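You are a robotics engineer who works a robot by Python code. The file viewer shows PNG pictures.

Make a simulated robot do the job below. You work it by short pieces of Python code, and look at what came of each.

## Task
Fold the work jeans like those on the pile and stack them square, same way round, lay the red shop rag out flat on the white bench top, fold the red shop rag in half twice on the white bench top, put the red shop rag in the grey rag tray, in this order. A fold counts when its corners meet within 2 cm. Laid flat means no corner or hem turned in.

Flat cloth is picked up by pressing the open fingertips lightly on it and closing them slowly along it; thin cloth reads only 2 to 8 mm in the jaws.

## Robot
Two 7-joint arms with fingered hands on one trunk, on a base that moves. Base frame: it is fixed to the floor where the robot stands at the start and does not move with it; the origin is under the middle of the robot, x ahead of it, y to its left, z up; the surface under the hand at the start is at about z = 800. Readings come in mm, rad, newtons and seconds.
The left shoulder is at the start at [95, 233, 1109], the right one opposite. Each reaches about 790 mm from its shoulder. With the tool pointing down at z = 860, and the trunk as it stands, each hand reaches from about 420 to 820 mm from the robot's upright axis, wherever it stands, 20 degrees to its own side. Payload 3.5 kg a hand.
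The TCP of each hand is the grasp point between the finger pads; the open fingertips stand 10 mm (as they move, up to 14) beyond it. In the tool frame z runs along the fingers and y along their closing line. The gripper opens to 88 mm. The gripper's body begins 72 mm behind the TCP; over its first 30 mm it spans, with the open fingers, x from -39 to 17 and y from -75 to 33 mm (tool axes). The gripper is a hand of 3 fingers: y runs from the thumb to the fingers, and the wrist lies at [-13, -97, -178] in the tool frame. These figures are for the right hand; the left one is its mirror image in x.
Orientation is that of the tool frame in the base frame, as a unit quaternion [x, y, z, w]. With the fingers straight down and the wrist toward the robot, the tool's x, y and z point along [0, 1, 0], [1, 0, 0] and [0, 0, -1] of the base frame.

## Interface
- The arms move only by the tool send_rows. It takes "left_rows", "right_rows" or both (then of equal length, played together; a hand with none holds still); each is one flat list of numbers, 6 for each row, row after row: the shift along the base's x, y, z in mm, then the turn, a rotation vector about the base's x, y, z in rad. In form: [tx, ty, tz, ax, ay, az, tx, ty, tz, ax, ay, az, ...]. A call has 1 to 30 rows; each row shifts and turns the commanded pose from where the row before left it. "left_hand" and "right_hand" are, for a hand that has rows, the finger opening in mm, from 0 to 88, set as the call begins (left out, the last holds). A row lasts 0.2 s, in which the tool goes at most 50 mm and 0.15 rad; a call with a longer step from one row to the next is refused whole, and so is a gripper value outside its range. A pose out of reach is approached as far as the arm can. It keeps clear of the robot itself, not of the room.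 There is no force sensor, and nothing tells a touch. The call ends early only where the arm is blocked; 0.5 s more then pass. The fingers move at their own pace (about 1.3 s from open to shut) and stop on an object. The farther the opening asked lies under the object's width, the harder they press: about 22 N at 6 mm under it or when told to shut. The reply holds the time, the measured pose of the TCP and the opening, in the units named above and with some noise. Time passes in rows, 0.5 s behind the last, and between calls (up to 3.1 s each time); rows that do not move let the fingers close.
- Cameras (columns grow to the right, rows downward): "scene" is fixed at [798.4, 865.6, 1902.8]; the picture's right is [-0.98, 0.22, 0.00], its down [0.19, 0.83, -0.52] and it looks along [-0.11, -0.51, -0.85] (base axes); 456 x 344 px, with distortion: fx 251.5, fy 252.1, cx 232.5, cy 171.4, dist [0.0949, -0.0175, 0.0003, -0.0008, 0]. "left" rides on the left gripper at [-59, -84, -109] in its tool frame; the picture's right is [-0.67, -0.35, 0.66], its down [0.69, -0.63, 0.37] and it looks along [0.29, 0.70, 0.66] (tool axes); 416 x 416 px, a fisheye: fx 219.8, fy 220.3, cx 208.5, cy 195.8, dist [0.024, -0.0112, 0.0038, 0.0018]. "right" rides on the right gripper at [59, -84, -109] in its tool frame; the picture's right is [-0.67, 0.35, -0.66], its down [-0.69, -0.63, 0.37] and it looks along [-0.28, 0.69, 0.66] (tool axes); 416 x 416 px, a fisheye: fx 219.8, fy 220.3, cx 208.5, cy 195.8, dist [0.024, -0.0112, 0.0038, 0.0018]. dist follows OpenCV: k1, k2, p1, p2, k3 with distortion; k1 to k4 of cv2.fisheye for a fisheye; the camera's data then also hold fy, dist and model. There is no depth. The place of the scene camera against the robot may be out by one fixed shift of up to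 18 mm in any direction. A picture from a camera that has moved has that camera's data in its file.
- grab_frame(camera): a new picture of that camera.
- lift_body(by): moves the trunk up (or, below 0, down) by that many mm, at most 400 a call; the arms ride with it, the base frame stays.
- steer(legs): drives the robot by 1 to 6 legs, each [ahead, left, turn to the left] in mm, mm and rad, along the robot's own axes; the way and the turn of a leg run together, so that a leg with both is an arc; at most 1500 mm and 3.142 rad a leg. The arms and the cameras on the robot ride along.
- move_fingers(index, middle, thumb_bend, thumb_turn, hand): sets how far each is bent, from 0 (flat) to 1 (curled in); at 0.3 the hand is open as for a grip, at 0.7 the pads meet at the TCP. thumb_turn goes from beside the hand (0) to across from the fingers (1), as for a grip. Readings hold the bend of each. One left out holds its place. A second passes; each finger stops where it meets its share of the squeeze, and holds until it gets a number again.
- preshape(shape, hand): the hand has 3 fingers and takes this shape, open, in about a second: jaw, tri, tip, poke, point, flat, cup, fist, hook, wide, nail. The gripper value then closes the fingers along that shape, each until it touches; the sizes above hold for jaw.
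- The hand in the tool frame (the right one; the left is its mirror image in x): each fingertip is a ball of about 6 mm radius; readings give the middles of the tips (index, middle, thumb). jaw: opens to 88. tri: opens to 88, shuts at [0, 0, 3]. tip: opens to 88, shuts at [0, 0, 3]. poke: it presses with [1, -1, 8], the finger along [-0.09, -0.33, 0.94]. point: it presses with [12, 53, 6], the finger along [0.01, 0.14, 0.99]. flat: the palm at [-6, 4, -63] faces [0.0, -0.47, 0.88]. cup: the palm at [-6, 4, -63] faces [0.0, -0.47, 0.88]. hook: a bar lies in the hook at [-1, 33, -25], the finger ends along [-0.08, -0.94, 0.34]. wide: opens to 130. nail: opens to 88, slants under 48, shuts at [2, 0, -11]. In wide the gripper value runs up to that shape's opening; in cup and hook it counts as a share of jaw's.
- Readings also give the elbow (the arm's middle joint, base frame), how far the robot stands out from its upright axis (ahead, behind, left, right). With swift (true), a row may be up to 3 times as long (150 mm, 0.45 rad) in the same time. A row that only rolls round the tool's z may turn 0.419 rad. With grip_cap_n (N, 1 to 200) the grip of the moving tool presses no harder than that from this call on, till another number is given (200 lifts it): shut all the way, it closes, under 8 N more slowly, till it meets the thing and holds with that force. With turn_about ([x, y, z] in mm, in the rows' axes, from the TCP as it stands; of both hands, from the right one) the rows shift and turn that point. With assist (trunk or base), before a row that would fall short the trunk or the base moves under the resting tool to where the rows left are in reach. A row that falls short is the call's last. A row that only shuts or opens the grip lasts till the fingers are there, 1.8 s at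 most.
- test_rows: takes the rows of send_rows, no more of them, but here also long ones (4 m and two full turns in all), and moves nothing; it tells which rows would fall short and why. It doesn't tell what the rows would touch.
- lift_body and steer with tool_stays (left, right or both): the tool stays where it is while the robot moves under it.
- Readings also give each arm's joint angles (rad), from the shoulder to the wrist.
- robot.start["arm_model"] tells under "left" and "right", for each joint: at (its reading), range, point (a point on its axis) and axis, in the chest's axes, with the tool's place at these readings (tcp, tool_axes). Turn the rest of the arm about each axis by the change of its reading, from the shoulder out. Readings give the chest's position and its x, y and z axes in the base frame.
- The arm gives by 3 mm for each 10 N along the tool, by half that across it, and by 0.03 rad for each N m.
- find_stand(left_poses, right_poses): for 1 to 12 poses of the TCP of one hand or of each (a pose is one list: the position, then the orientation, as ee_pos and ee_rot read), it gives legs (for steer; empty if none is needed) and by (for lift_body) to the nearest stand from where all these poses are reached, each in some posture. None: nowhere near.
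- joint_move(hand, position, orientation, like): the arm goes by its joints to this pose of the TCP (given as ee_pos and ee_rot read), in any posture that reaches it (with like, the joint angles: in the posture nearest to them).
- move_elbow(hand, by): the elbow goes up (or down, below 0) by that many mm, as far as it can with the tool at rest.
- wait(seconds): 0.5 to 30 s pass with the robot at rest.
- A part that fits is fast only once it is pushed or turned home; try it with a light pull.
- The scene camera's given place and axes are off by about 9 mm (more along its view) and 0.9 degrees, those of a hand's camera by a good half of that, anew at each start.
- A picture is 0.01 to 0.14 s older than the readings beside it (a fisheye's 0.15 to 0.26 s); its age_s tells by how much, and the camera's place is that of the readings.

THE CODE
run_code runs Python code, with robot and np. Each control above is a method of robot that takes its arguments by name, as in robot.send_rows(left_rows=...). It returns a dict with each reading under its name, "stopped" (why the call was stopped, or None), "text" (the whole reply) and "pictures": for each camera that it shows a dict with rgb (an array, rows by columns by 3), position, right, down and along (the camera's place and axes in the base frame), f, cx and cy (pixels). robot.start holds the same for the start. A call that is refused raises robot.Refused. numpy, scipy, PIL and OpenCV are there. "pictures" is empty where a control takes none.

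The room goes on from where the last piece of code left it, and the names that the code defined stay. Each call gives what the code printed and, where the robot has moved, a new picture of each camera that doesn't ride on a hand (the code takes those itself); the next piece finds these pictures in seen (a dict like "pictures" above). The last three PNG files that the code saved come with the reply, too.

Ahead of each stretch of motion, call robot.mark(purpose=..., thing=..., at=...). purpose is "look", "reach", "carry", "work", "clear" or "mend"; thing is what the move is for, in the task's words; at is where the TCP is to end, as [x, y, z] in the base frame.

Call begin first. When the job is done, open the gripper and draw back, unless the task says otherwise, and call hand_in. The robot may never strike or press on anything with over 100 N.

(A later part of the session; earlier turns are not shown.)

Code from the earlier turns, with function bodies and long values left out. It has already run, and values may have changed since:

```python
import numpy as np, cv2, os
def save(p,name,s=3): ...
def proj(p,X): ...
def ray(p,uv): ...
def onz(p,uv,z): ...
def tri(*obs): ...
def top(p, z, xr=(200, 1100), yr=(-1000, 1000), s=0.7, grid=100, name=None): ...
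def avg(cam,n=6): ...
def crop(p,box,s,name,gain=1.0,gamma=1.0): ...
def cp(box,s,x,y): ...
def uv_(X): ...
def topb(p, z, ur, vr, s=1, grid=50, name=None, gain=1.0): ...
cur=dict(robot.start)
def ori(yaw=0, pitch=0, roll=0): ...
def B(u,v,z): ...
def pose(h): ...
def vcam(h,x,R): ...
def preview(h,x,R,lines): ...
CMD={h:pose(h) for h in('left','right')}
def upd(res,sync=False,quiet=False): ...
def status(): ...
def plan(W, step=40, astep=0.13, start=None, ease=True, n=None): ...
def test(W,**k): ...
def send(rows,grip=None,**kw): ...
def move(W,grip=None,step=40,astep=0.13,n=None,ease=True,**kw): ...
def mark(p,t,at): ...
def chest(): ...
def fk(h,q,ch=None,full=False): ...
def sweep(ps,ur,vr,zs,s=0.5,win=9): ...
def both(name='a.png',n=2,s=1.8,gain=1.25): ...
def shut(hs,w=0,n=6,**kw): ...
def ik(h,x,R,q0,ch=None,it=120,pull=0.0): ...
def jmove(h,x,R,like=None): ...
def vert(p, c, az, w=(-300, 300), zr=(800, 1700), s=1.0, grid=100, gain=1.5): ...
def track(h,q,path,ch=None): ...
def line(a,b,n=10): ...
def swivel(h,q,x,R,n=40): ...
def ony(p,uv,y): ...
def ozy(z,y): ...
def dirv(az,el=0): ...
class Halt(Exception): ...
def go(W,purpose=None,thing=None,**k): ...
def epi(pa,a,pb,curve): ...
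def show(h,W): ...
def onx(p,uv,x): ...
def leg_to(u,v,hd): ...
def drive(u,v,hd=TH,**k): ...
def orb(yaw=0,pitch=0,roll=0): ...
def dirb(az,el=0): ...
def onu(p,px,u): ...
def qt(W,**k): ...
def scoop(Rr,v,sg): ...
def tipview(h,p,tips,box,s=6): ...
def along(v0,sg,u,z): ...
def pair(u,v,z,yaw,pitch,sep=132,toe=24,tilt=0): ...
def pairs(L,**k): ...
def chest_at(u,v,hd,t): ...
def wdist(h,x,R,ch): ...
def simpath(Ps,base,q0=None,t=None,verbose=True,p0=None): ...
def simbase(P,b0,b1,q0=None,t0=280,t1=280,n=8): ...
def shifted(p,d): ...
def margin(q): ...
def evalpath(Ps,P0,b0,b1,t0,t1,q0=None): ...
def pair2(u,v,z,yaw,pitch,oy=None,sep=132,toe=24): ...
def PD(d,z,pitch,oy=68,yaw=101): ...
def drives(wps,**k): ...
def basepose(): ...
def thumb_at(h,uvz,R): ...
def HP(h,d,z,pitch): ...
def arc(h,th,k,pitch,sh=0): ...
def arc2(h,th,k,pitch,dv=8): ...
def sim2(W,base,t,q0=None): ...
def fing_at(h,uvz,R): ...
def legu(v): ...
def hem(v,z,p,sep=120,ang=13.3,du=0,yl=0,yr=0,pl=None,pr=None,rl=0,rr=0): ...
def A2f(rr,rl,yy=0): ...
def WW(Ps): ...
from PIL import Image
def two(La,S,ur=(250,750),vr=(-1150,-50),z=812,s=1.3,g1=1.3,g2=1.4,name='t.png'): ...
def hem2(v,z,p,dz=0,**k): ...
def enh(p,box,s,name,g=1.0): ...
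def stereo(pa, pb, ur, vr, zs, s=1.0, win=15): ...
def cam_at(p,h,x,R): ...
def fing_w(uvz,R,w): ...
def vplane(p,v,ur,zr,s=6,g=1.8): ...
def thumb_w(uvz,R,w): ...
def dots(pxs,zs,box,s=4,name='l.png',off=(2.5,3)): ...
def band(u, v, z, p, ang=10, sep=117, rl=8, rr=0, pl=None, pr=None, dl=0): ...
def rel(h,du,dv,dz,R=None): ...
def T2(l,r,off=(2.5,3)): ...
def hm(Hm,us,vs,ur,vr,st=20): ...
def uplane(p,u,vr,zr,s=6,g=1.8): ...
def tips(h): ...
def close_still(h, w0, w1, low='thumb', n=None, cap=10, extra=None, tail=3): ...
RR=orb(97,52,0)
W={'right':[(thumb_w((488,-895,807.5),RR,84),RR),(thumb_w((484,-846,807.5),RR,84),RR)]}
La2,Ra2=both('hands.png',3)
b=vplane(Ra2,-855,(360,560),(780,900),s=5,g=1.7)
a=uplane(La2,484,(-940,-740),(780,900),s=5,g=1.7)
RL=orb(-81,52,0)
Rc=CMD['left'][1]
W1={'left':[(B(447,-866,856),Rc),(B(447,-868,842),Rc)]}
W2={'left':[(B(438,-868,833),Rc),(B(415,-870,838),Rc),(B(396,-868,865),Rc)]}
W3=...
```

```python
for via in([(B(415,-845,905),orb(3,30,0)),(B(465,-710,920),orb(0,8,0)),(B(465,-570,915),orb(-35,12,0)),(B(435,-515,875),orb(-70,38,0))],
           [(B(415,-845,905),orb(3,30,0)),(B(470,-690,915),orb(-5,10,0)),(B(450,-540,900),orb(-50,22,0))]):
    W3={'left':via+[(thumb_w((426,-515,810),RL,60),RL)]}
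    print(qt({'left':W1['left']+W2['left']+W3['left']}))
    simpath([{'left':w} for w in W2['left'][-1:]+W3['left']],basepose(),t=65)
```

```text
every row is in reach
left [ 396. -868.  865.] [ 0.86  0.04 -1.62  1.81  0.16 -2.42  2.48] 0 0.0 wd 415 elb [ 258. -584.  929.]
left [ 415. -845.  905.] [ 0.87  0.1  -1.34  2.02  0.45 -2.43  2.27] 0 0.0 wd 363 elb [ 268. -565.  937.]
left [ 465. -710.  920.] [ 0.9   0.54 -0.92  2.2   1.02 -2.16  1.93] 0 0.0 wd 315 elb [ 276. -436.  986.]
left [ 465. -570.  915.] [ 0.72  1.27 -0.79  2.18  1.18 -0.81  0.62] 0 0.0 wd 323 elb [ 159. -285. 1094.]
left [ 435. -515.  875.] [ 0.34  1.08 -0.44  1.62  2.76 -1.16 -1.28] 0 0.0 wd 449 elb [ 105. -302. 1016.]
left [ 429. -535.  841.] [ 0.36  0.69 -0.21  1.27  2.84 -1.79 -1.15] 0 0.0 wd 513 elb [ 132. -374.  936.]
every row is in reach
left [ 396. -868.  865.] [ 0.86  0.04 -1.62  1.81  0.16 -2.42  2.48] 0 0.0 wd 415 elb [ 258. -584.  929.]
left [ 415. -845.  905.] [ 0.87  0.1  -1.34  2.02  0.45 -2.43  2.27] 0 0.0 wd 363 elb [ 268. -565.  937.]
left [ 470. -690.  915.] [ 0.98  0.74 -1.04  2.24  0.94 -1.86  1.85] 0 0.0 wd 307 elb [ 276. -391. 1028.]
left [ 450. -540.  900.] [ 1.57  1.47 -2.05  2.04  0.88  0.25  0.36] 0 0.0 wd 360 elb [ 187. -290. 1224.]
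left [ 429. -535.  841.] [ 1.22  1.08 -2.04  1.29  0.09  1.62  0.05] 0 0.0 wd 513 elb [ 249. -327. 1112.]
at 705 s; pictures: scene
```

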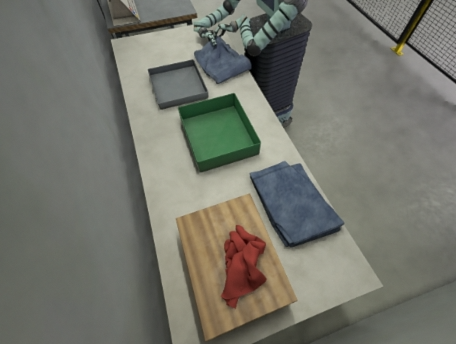

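```python
W3={'left':[(B(408,-845,905),orb(3,30,0)),(B(432,-765,925),orb(3,16,0)),(B(462,-685,925),orb(-2,7,0)),(B(462,-570,915),orb(-35,12,0)),(B(435,-512,875),orb(-70,38,0)),(thumb_w((426,-512,810),RL,60),RL)]}
t=qt({'left':W1['left']+W2['left']+W3['left']});print(t)
simpath([{'left':w} for w in W2['left'][-1:]+W3['left']],basepose(),t=65)
if 'every row' in t:
    mark('work','work jeans',W1['left'][-1][0])
    ok=move(W1,step=15,grip_cap_n=8)
    mark('reach','work jeans',W3['left'][-1][0])
    r2=plan(W2,step=14,ease=False); r3=plan(W3,step=38,start={'left':W2['left'][-1]})
    ok=ok and send({'left':np.vstack([r2['left'],r3['left'][:5]])},grip={'left':34})
    ok=ok and send({'left':r3['left'][5:]},grip={'left':60})
status();print(tips('left'),tips('right'))
La2,Ra2=both('hands.png',3)
```

```text
every row is in reach
left [ 396. -868.  865.] [ 0.86  0.04 -1.62  1.81  0.16 -2.42  2.48] 0 0.0 wd 415 elb [ 258. -584.  929.]
left [ 408. -845.  905.] [ 0.85  0.1  -1.35  2.04  0.44 -2.45  2.27] 0 0.0 wd 360 elb [ 263. -566.  933.]
left [ 432. -765.  925.] [ 0.8   0.28 -1.02  2.23  0.8  -2.45  2.07] 0 0.0 wd 309 elb [ 259. -506.  937.]
left [ 462. -685.  925.] [ 0.83  0.59 -0.82  2.25  1.04 -2.12  1.8 ] 0 0.0 wd 302 elb [ 257. -418.  979.]
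left [ 462. -570.  915.] [ 0.59  1.18 -0.62  2.18  1.23 -0.93  0.56] 0 0.0 wd 320 elb [ 148. -291. 1062.]
left [ 435. -512.  875.] [ 0.31  1.01 -0.34  1.61  2.68 -1.24 -1.19] 0 0.0 wd 451 elb [ 100. -311.  999.]
left [ 429. -532.  841.] [ 0.37  0.68 -0.19  1.26  2.84 -1.81 -1.14] 0 0.0 wd 514 elb [ 133. -375.  935.]
left [ 496.2 -471.7  839.6] bench [ 428.5 -533.9  839.6] w 61.7 err [-0.4 -1.8 -1.4] 0.01 elbow [177.0, -349.9, 936.0] q [ 0.35  0.71 -0.22  1.29  2.86 -1.76 -1.18]
right [ 586.7 -748.1  847. ] bench [ 481.2 -820.   847. ] w 75.3 err [ 0.8 -1.5 -1. ] 0.007 elbow [407.2, -1095.0, 903.1] q [ 0.42  0.46 -0.33  1.45  2.48 -1.42 -1.14]
t 712.9 base [147.7, -795.8, 0.274] trunk [-239.0, 215.0] chest [157.7, -796.5, 1162.2]
[array([ 427.9, -559.4,  865.5]), array([ 440.9, -557.1,  866. ]), array([ 426. , -514.8,  809. ])] [array([ 472.9, -788.5,  882.7]), array([ 486.6, -786.9,  883.5]), array([ 484.3, -846.1,  811.1])]
at 714 s; pictures: scene, hands.png
```

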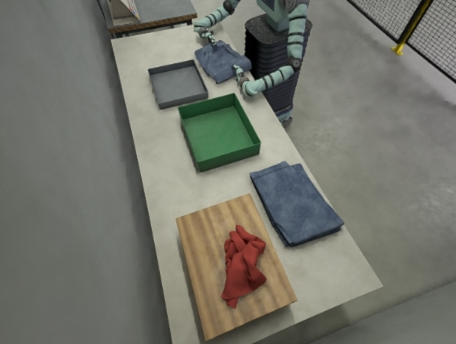

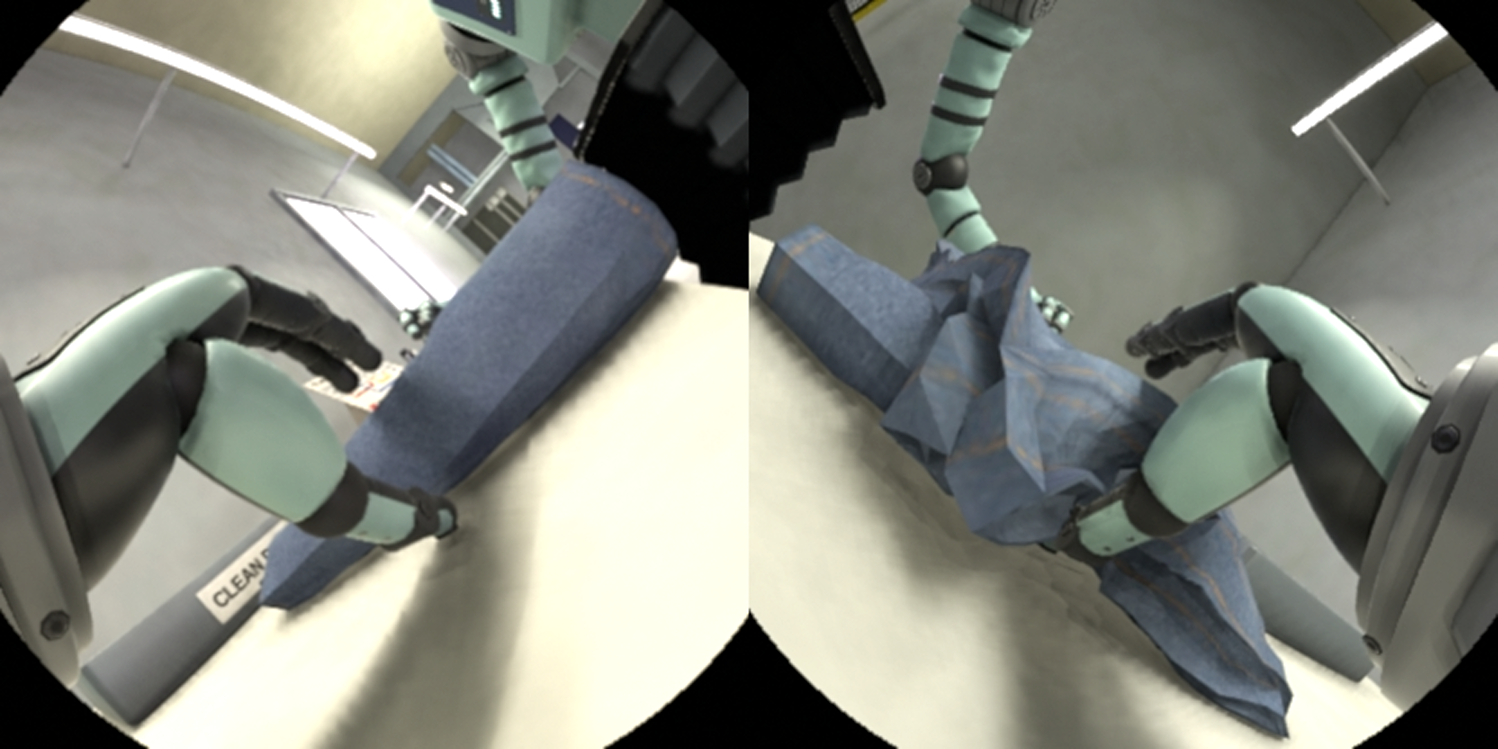

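```python
b=vplane(Ra2,-870,(360,600),(780,900),s=5,g=1.7)[:,::-1]
a=vplane(La2,-545,(300,580),(780,900),s=4.3,g=1.6)
Image.fromarray(vplane(Ra2,-870,(360,600),(780,900),s=5,g=1.7)).save('r.png');Image.fromarray(a).save('l.png')
S=avg('scene',3)
topb(S,825,(200,750),(-1100,-400),s=1.6,grid=50,name='st.png',gain=1.3)
print(cur['right_bend'],cur['right_gripper_width'])
for px in [(376,141),(366,157),(300,225),(260,262),(158,338)]:
    print(px,uv_(onz(La2,np.array(px)-[2.5,3],801)).round())
```

```text
[0.31, 0.32, 0.38, 0.98] 75.3
(376, 141) [ 296. -603.  801.]
(366, 157) [ 316. -588.  801.]
(300, 225) [ 390. -574.  801.]
(260, 262) [ 431. -561.  801.]
(158, 338) [ 564. -528.  801.]
at 716 s; pictures: r.png, l.png, st.png
```

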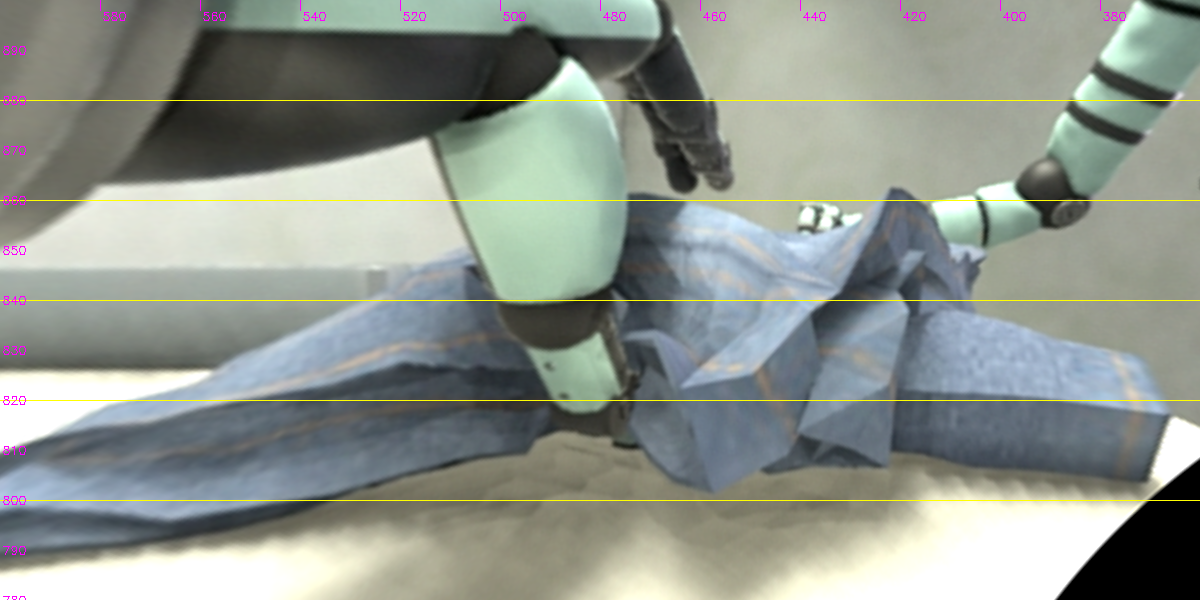

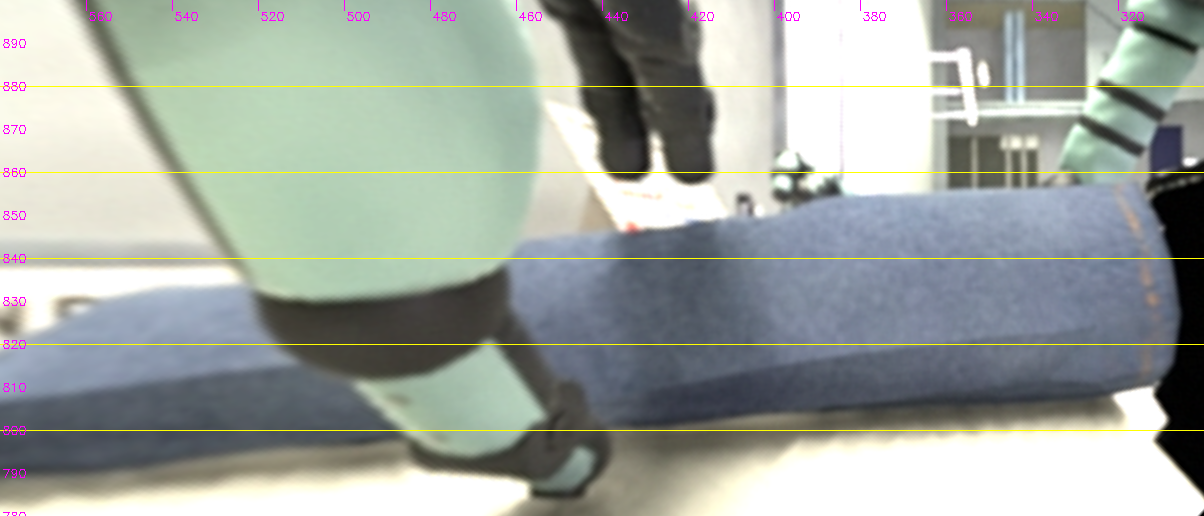

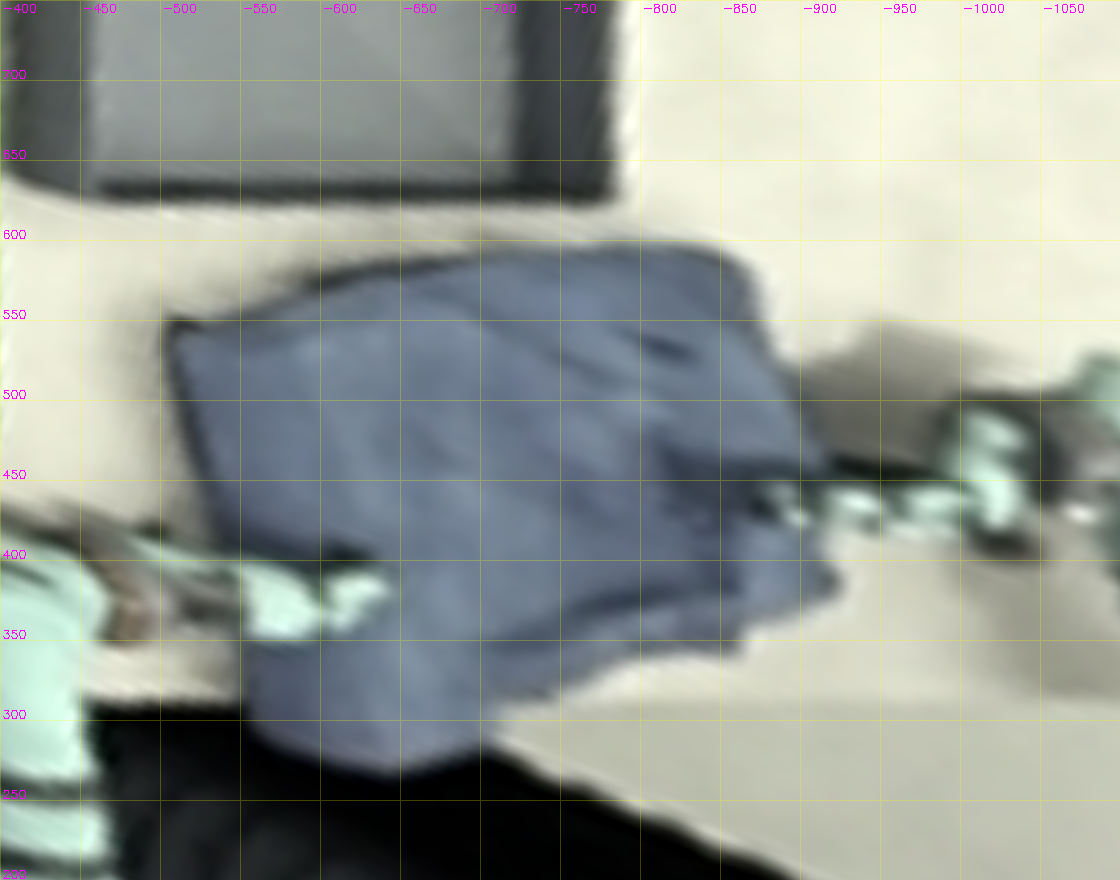

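```python
RR=orb(97,54,0);RL=orb(-81,54,0)
W={'left':[(thumb_w((429,-535,809),RL,54),RL),(thumb_w((432,-556,808.5),RL,52),RL),(thumb_w((436,-580,808.5),RL,52),RL)],
   'right':[(thumb_w((484,-849,810),RR,66),RR),(thumb_w((483,-846,809),RR,52),RR),(thumb_w((480,-823,809),RR,52),RR)]}
go(W,'reach','work jeans',grip={'left':52,'right':52},step=9,grip_cap_n=20)
status();print(tips('left'),tips('right'))
La2,Ra2=both('hands.png',3)
S=avg('scene',3)
crop(S,(160,10,280,110),9,'sc.png',1.3)
```

```text
left [ 513.8 -533.4  834.9] bench [ 437.7 -597.4  834.9] w 38.4 err [-0.9 -0.8 -2.1] 0.001 elbow [187.4, -396.0, 906.1] q [ 0.34  0.52 -0.14  1.35  2.66 -1.73 -1.1 ]
right [ 581.6 -737.7  837.1] bench [ 477.5 -809.   837.1] w 54.7 err [-0.  -2.8 -0.4] 0.002 elbow [402.7, -1085.2, 899.9] q [ 0.42  0.41 -0.33  1.4   2.49 -1.44 -1.19]
t 720.7 base [147.7, -795.8, 0.274] trunk [-239.0, 215.0] chest [157.7, -796.7, 1162.4]
[array([ 435.5, -615.1,  852.4]), array([ 448.5, -613.9,  854.5]), array([ 436.1, -586. ,  815.8])] [array([ 470.5, -787.8,  861. ]), array([ 484. , -786.4,  861.3]), array([ 478.8, -826.7,  808.1])]
at 721 s; pictures: scene, hands.png, sc.png
```

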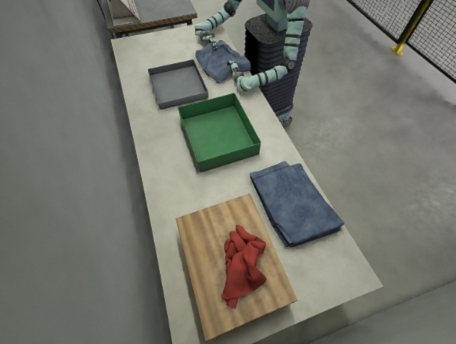

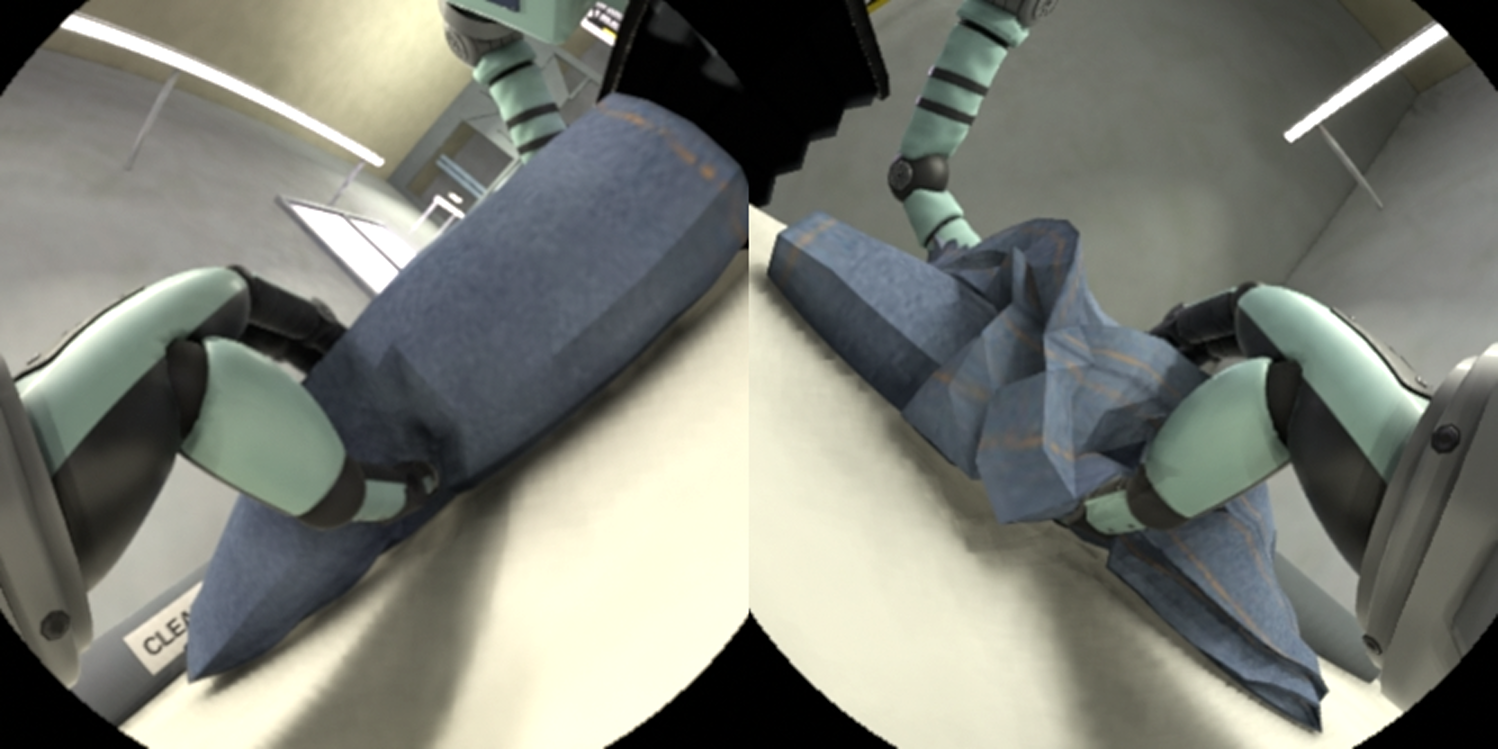

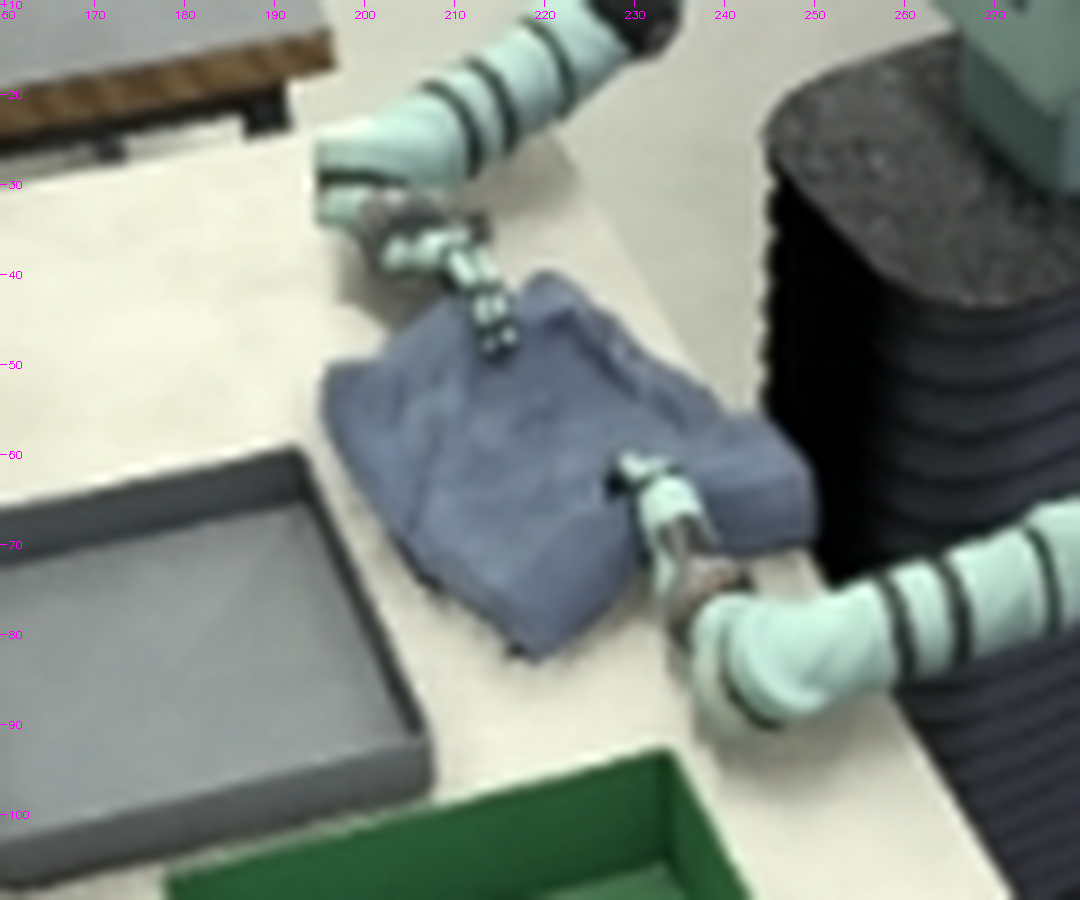

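```python
r=robot.grab_frame(camera='left')
print(cur['left_bend'],cur['left_fingertips'],cur['right_bend'],cur['right_fingertips'])
La2=avg('left',6);Ra2=avg('right',6)
crop(La2,(150,180,330,340),6,'l.png',2.2)
crop(Ra2,(100,180,280,340),6,'r.png',2.2)
print(r['text'][:1500])
```

```text
[0.54, 0.52, 0.55, 1.0] [[-5.0, 24.2, 3.5], [8.1, 26.4, 3.0], [0.2, -22.3, 1.9]] [0.46, 0.47, 0.43, 1.0] [[4.4, 32.2, 3.6], [-9.1, 32.3, 3.2], [0.8, -33.9, 2.7]]
taken
at 721 s; pictures: l.png, r.png
```

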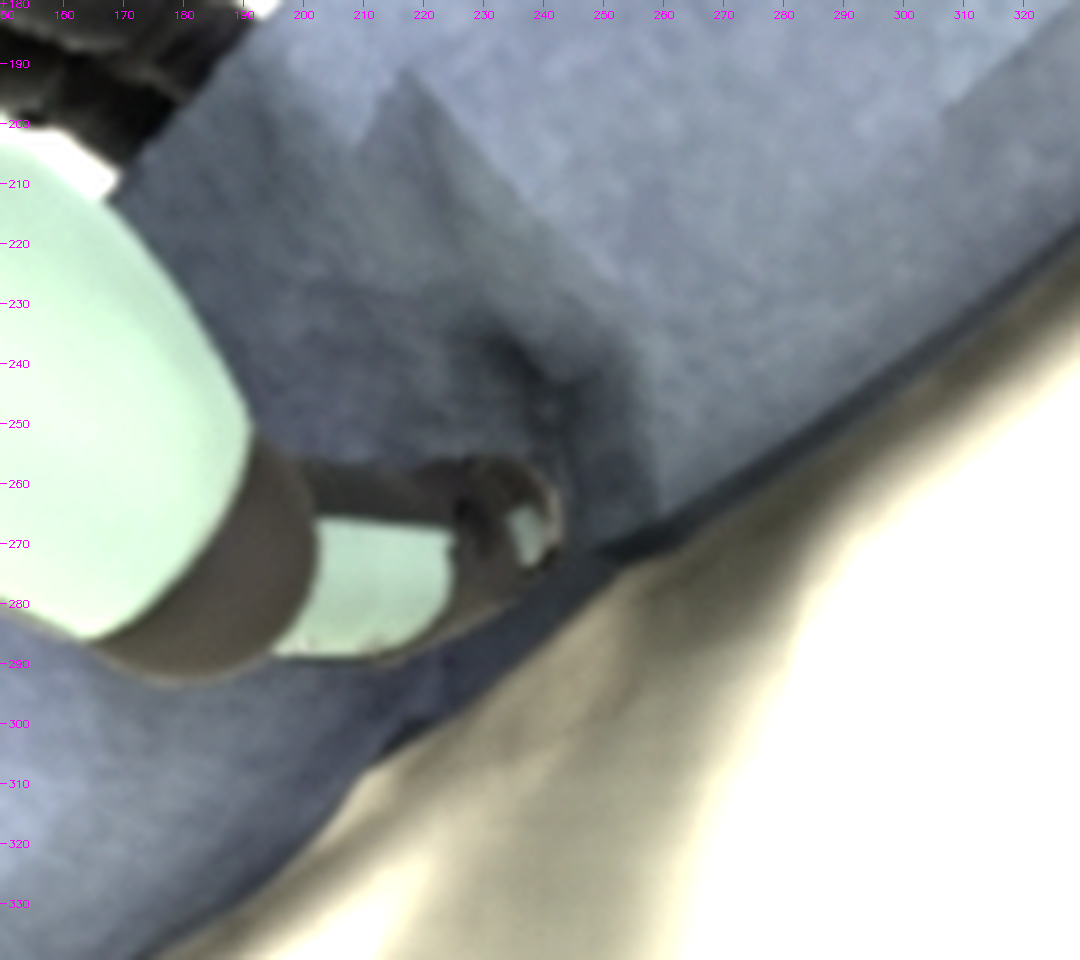

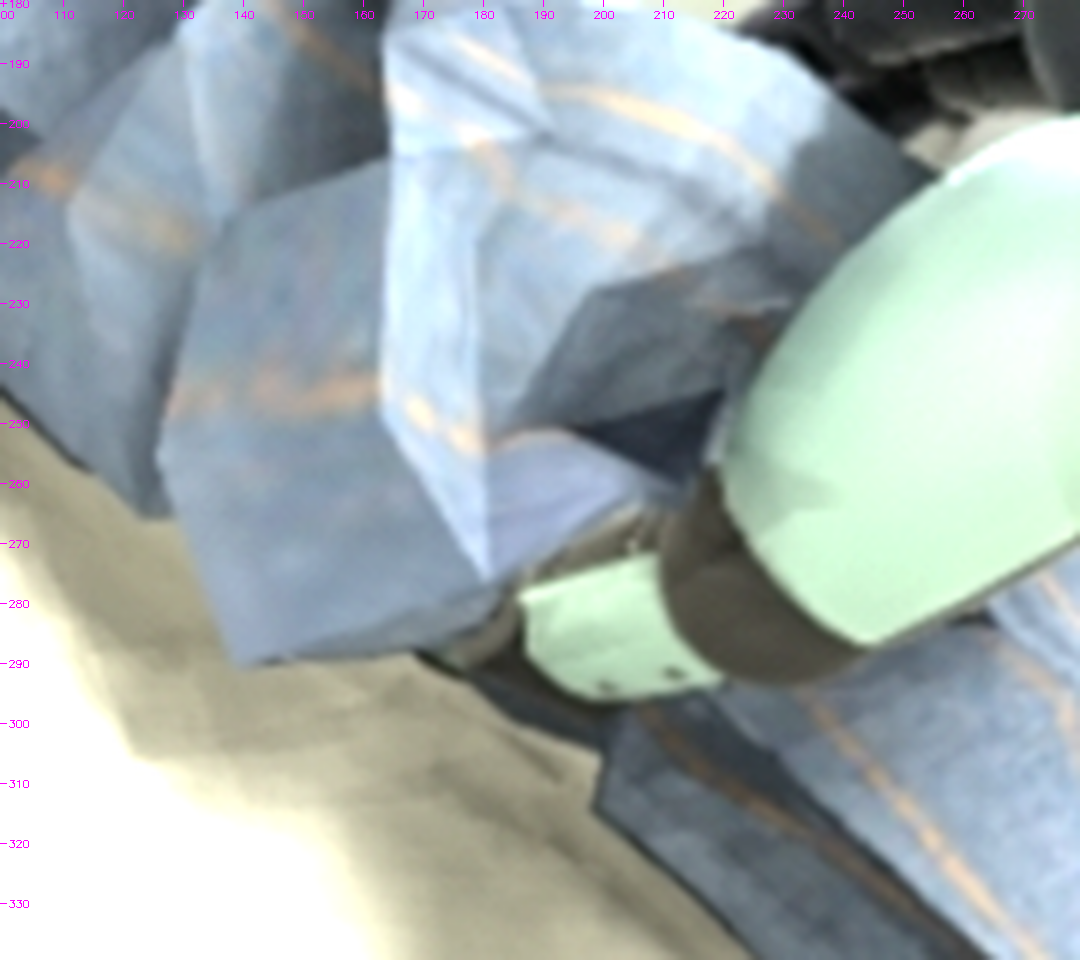

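```python
mark('reach','work jeans',thumb_w((478,-811,810),RR,8))
n=5
rr=np.zeros((n+4,6));rl=np.zeros((n+4,6))
rr[:n,:3]=(thumb_w((478,-811,810),RR,8)-CMD['right'][0])/n
rl[:4,:3]=(thumb_w((438,-596,812),RL,8)-CMD['left'][0])/4
ok=send({'left':rl,'right':rr},grip={'left':0,'right':0},grip_cap_n=16)
status();print(tips('left'),tips('right'))
La2,Ra2=both('hands.png',3)
S=avg('scene',3)
crop(S,(160,10,280,110),9,'sc.png',1.3)
```

```text
left [ 513.8 -535.7  823.7] bench [ 437.4 -599.7  823.7] w 19.0 err [-1.3  0.1  1. ] 0.004 elbow [192.9, -403.6, 905.3] q [ 0.34  0.5  -0.15  1.31  2.66 -1.75 -1.13]
right [ 580.7 -738.9  822.4] bench [ 476.5 -810.   822.4] w 15.0 err [-0.6 -3.2  1.7] 0.004 elbow [401.2, -1079.4, 895.9] q [ 0.42  0.39 -0.33  1.34  2.5  -1.46 -1.23]
t 723.3 base [147.7, -795.8, 0.274] trunk [-239.0, 215.0] chest [155.9, -797.7, 1161.6]
[array([ 434.7, -612.7,  835.1]), array([ 449.3, -609.5,  834.2]), array([ 436.9, -594.5,  814.9])] [array([ 471.3, -801.1,  828.7]), array([ 485.3, -799.4,  829.2]), array([ 477.4, -818.3,  809.3])]
at 724 s; pictures: scene, hands.png, sc.png
```

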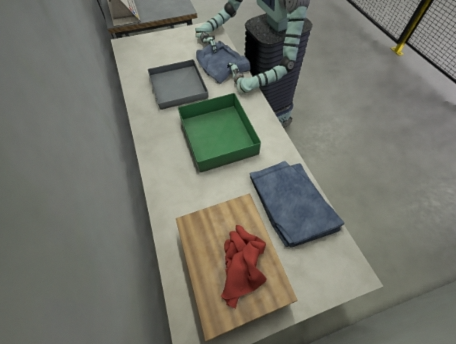

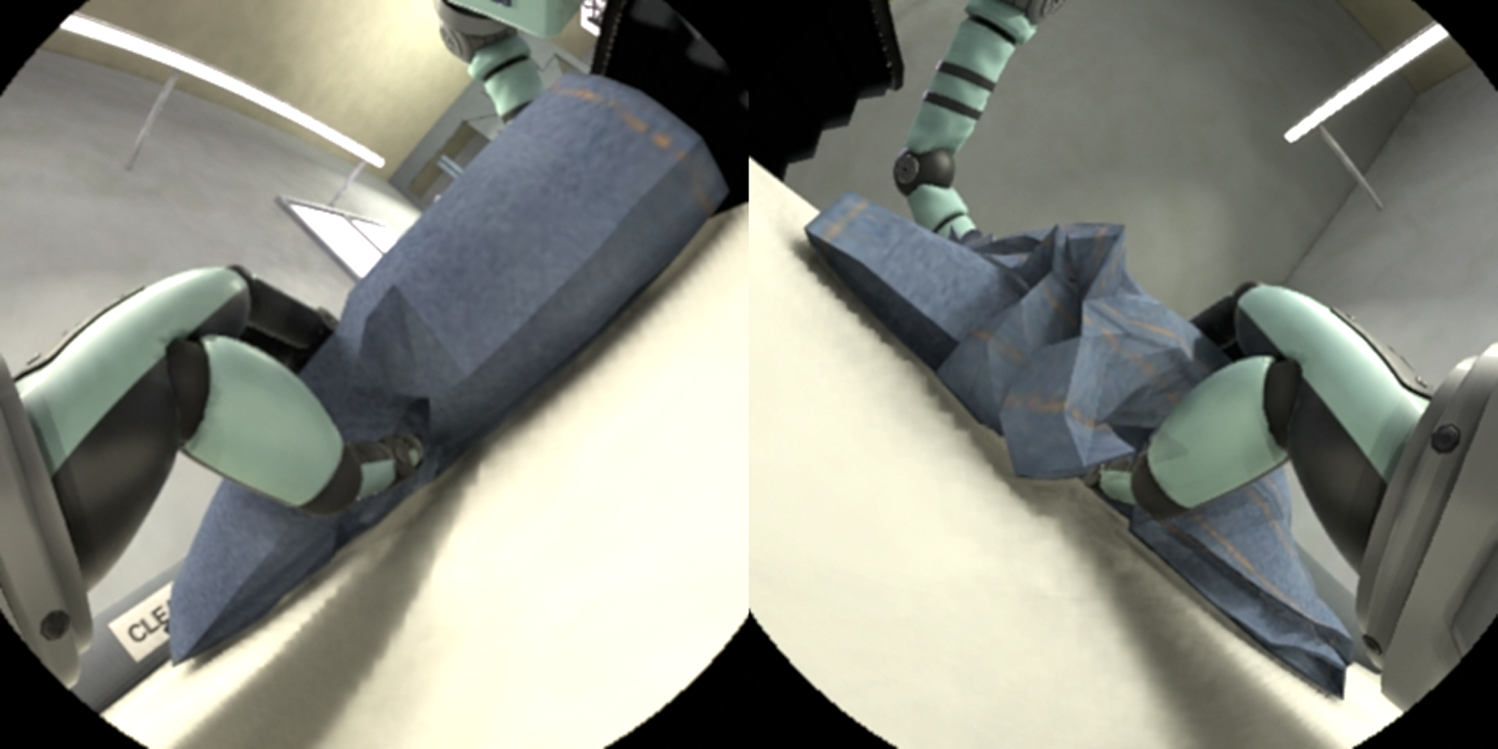

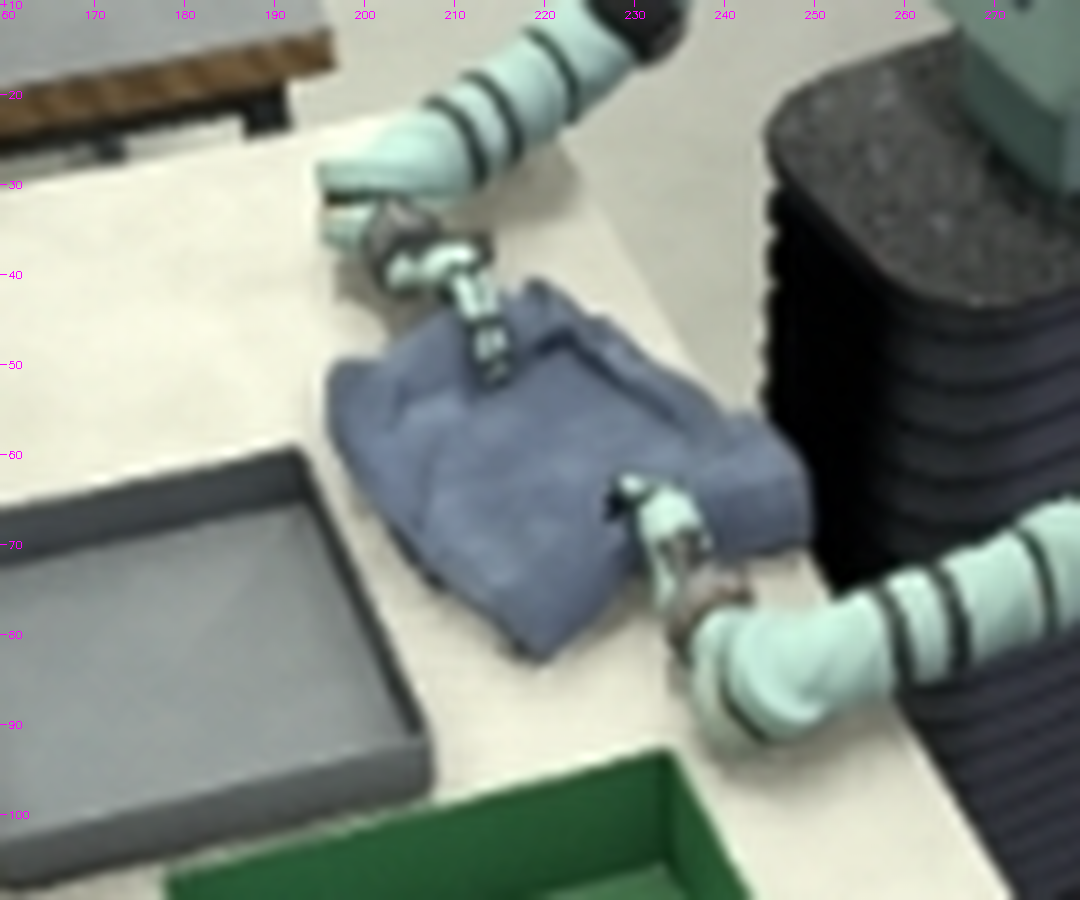

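```python
def ends(u,v,z,ang,sep,p,yl=0,yr=-2,dzl=0):
    # L at the left end, R at the right end; ang = turn of the bundle's axis against the bench
    a=np.radians(ang);t=np.array([-np.sin(a),np.cos(a)]);c=np.array([u,v]);l=c+t*sep/2;r=c-t*sep/2
    return {'left':(B(l[0],l[1],z+dzl),orb(-90+ang+yl,p,0)),'right':(B(r[0],r[1],z),orb(90+ang+yr,p,0))}
l=uv_(CMD['left'][0]);r=uv_(CMD['right'][0]);print(l,r,(l+r)/2,np.linalg.norm(l-r),np.degrees(np.arctan2(r[0]-l[0],l[1]-r[1])))
W=WW([ends(457,-703,845,10.5,210,52,-1.5,-3.5),ends(455,-703,925,10.5,198,44,-1.5,-3.5)])
go(W,'carry','work jeans',step=16,grip_cap_n=18)
status()
La2,Ra2=both('hands.png',3)
S=avg('scene',3)
crop(S,(160,0,280,100),9,'sc.png',1.3)
```

```text
[ 438.6 -600.   822.7] [ 477.5 -807.   820.7] [ 458.05 -703.5   821.7 ] 210.63287967456552 10.643050174180752
left [ 514.  -543.3  923.5] bench [ 436.6 -607.3  923.5] w 12.7 err [-0.2 -1.6 -1.5] 0.006 elbow [184.7, -358.9, 933.0] q [ 0.36  0.68 -0.14  1.74  2.48 -1.52 -0.8 ]
right [ 576.6 -731.6  925.5] bench [ 473.4 -802.3  925.5] w 4.8 err [ 0.6 -1.9  0.5] 0.008 elbow [434.8, -1116.2, 929.8] q [ 0.5   0.58 -0.38  1.77  2.26 -1.23 -0.81]
t 725.7 base [147.7, -795.8, 0.274] trunk [-239.0, 215.0] chest [158.7, -797.2, 1162.3]
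at 727 s; pictures: scene, hands.png, sc.png
```

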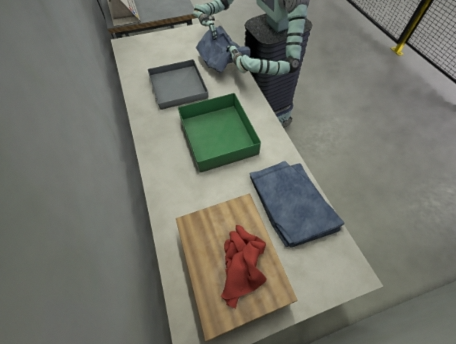

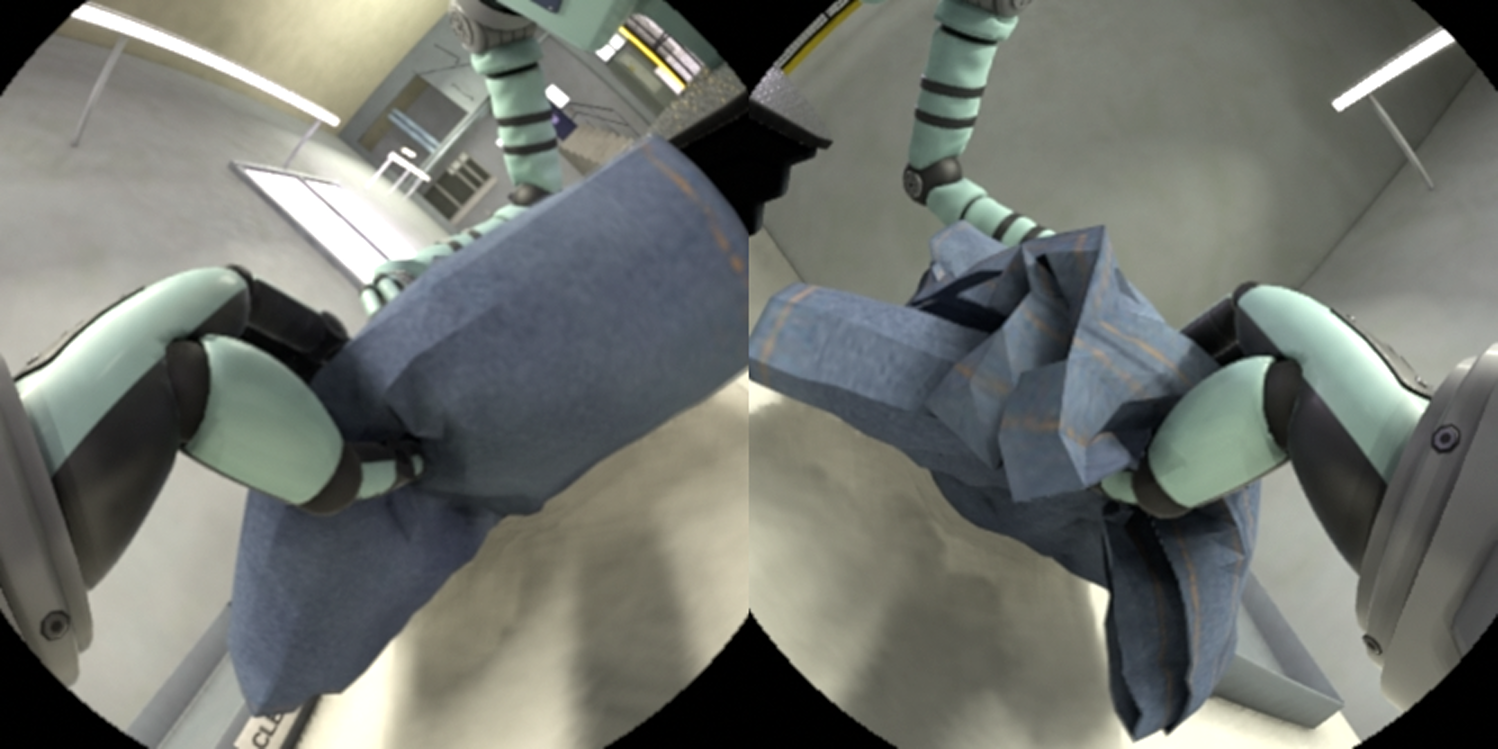

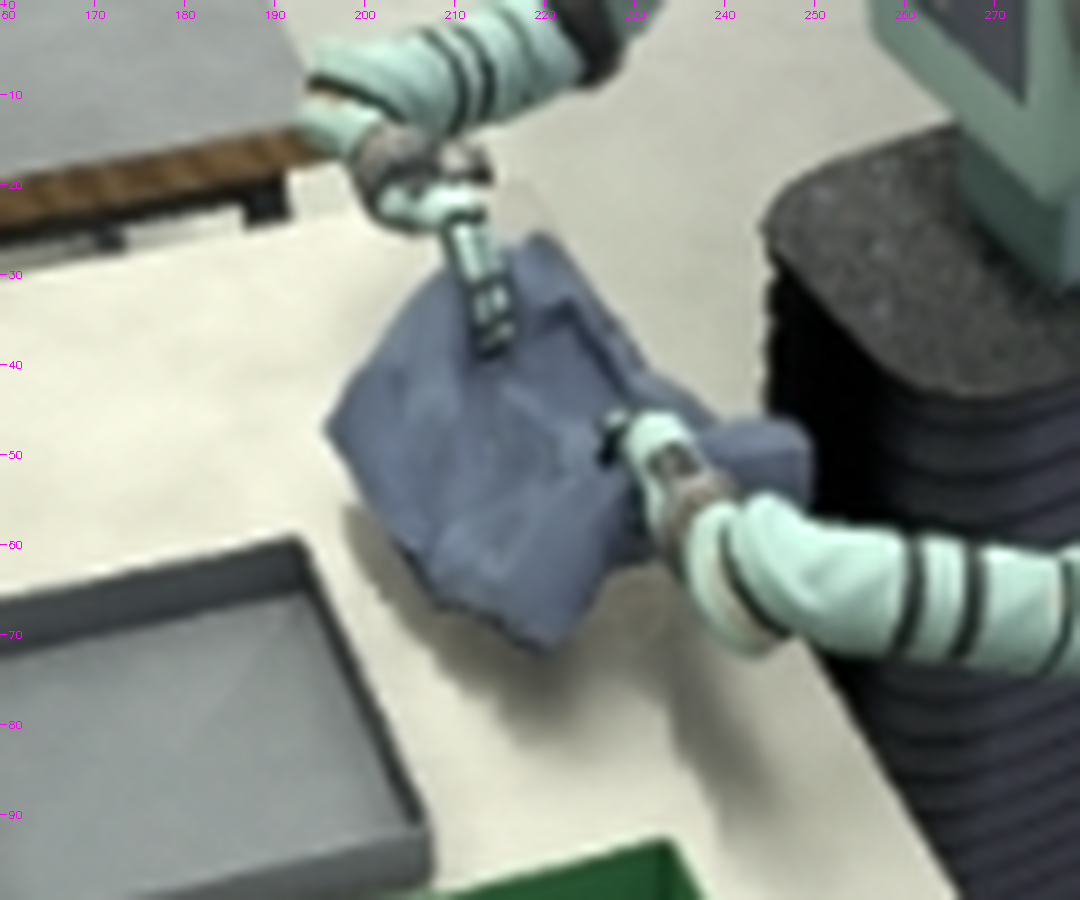

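```python
W=WW([ends(458,-712,1035,8.5,198,42,0,0)])
print(qt(W))
simpath([ends(458,-712,1035,8.5,198,42,0,0)],basepose(),t=65)
# lowest points of the bundle
for nm,p,px in [('L far corner',La2,(142,396)),('L bottom',La2,(185,385)),('L mid',La2,(290,283)),('R band far',Ra2,(217,410)),('R mid',Ra2,(195,325)),('R F2 near',Ra2,(0,205))]:
    d=ray(p,np.array(px,float));o=p['position'];print(nm,[uv_(o+d*s).round().tolist() for s in(150,200,250,300)])
```

```text
every row is in reach
left [ 443. -614. 1035.] [ 0.56  0.81 -0.14  1.87  2.5  -1.44 -0.54] 0 0.0 wd 391 elb [ 177. -348.  983.]
right [ 473. -810. 1035.] [ 0.69  0.75 -0.34  1.9   2.33 -1.22 -0.53] 0 0.0 wd 384 elb [  330. -1186.   987.]
L far corner [[494.0, -514.0, 890.0], [539.0, -525.0, 872.0], [585.0, -536.0, 855.0], [630.0, -546.0, 837.0]]
L bottom [[481.0, -532.0, 875.0], [522.0, -549.0, 852.0], [564.0, -565.0, 829.0], [605.0, -582.0, 807.0]]
L mid [[416.0, -597.0, 867.0], [436.0, -635.0, 842.0], [456.0, -674.0, 817.0], [475.0, -712.0, 791.0]]
R band far [[534.0, -875.0, 863.0], [569.0, -851.0, 835.0], [603.0, -828.0, 808.0], [638.0, -804.0, 781.0]]
R mid [[503.0, -830.0, 882.0], [528.0, -792.0, 861.0], [552.0, -754.0, 840.0], [576.0, -716.0, 819.0]]
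R F2 near [[365.0, -842.0, 856.0], [344.0, -808.0, 826.0], [323.0, -774.0, 797.0], [301.0, -740.0, 767.0]]
at 727 s; pictures: scene
```

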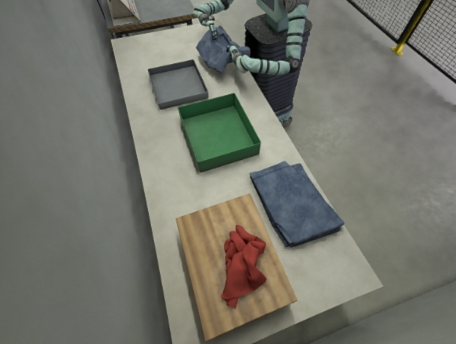

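```python
mark('carry','work jeans',B(458,484,1035))
go(W,step=28,grip_cap_n=18)
drives([(30,351,-0.5)])
status()
La2,Ra2=both('hands.png',3)
S=avg('scene',3)
crop(S,(220,110,400,270),6,'sc.png',1.3)
```

```text
base at [ 28. 328.] hd 0.0 []
left [ 384.8  525.8 1031.6] bench [ 451.8  469.5 1031.6] w 12.6 err [0. 0. 0.] 0.0 elbow [114.7, 788.8, 979.2] q [ 0.53  0.8  -0.11  1.89  2.49 -1.44 -0.53]
right [ 414.8  328.2 1035.3] bench [ 455.   269.7 1035.3] w 4.2 err [0. 0. 0.] 0.0 elbow [270.5, -46.1, 986.9] q [ 0.68  0.75 -0.34  1.92  2.32 -1.21 -0.53]
t 734.7 base [-16.4, 328.8, 0.135] trunk [-239.0, 215.0] chest [-8.7, 331.2, 1162.3]
at 735 s; pictures: scene, hands.png, sc.png
```

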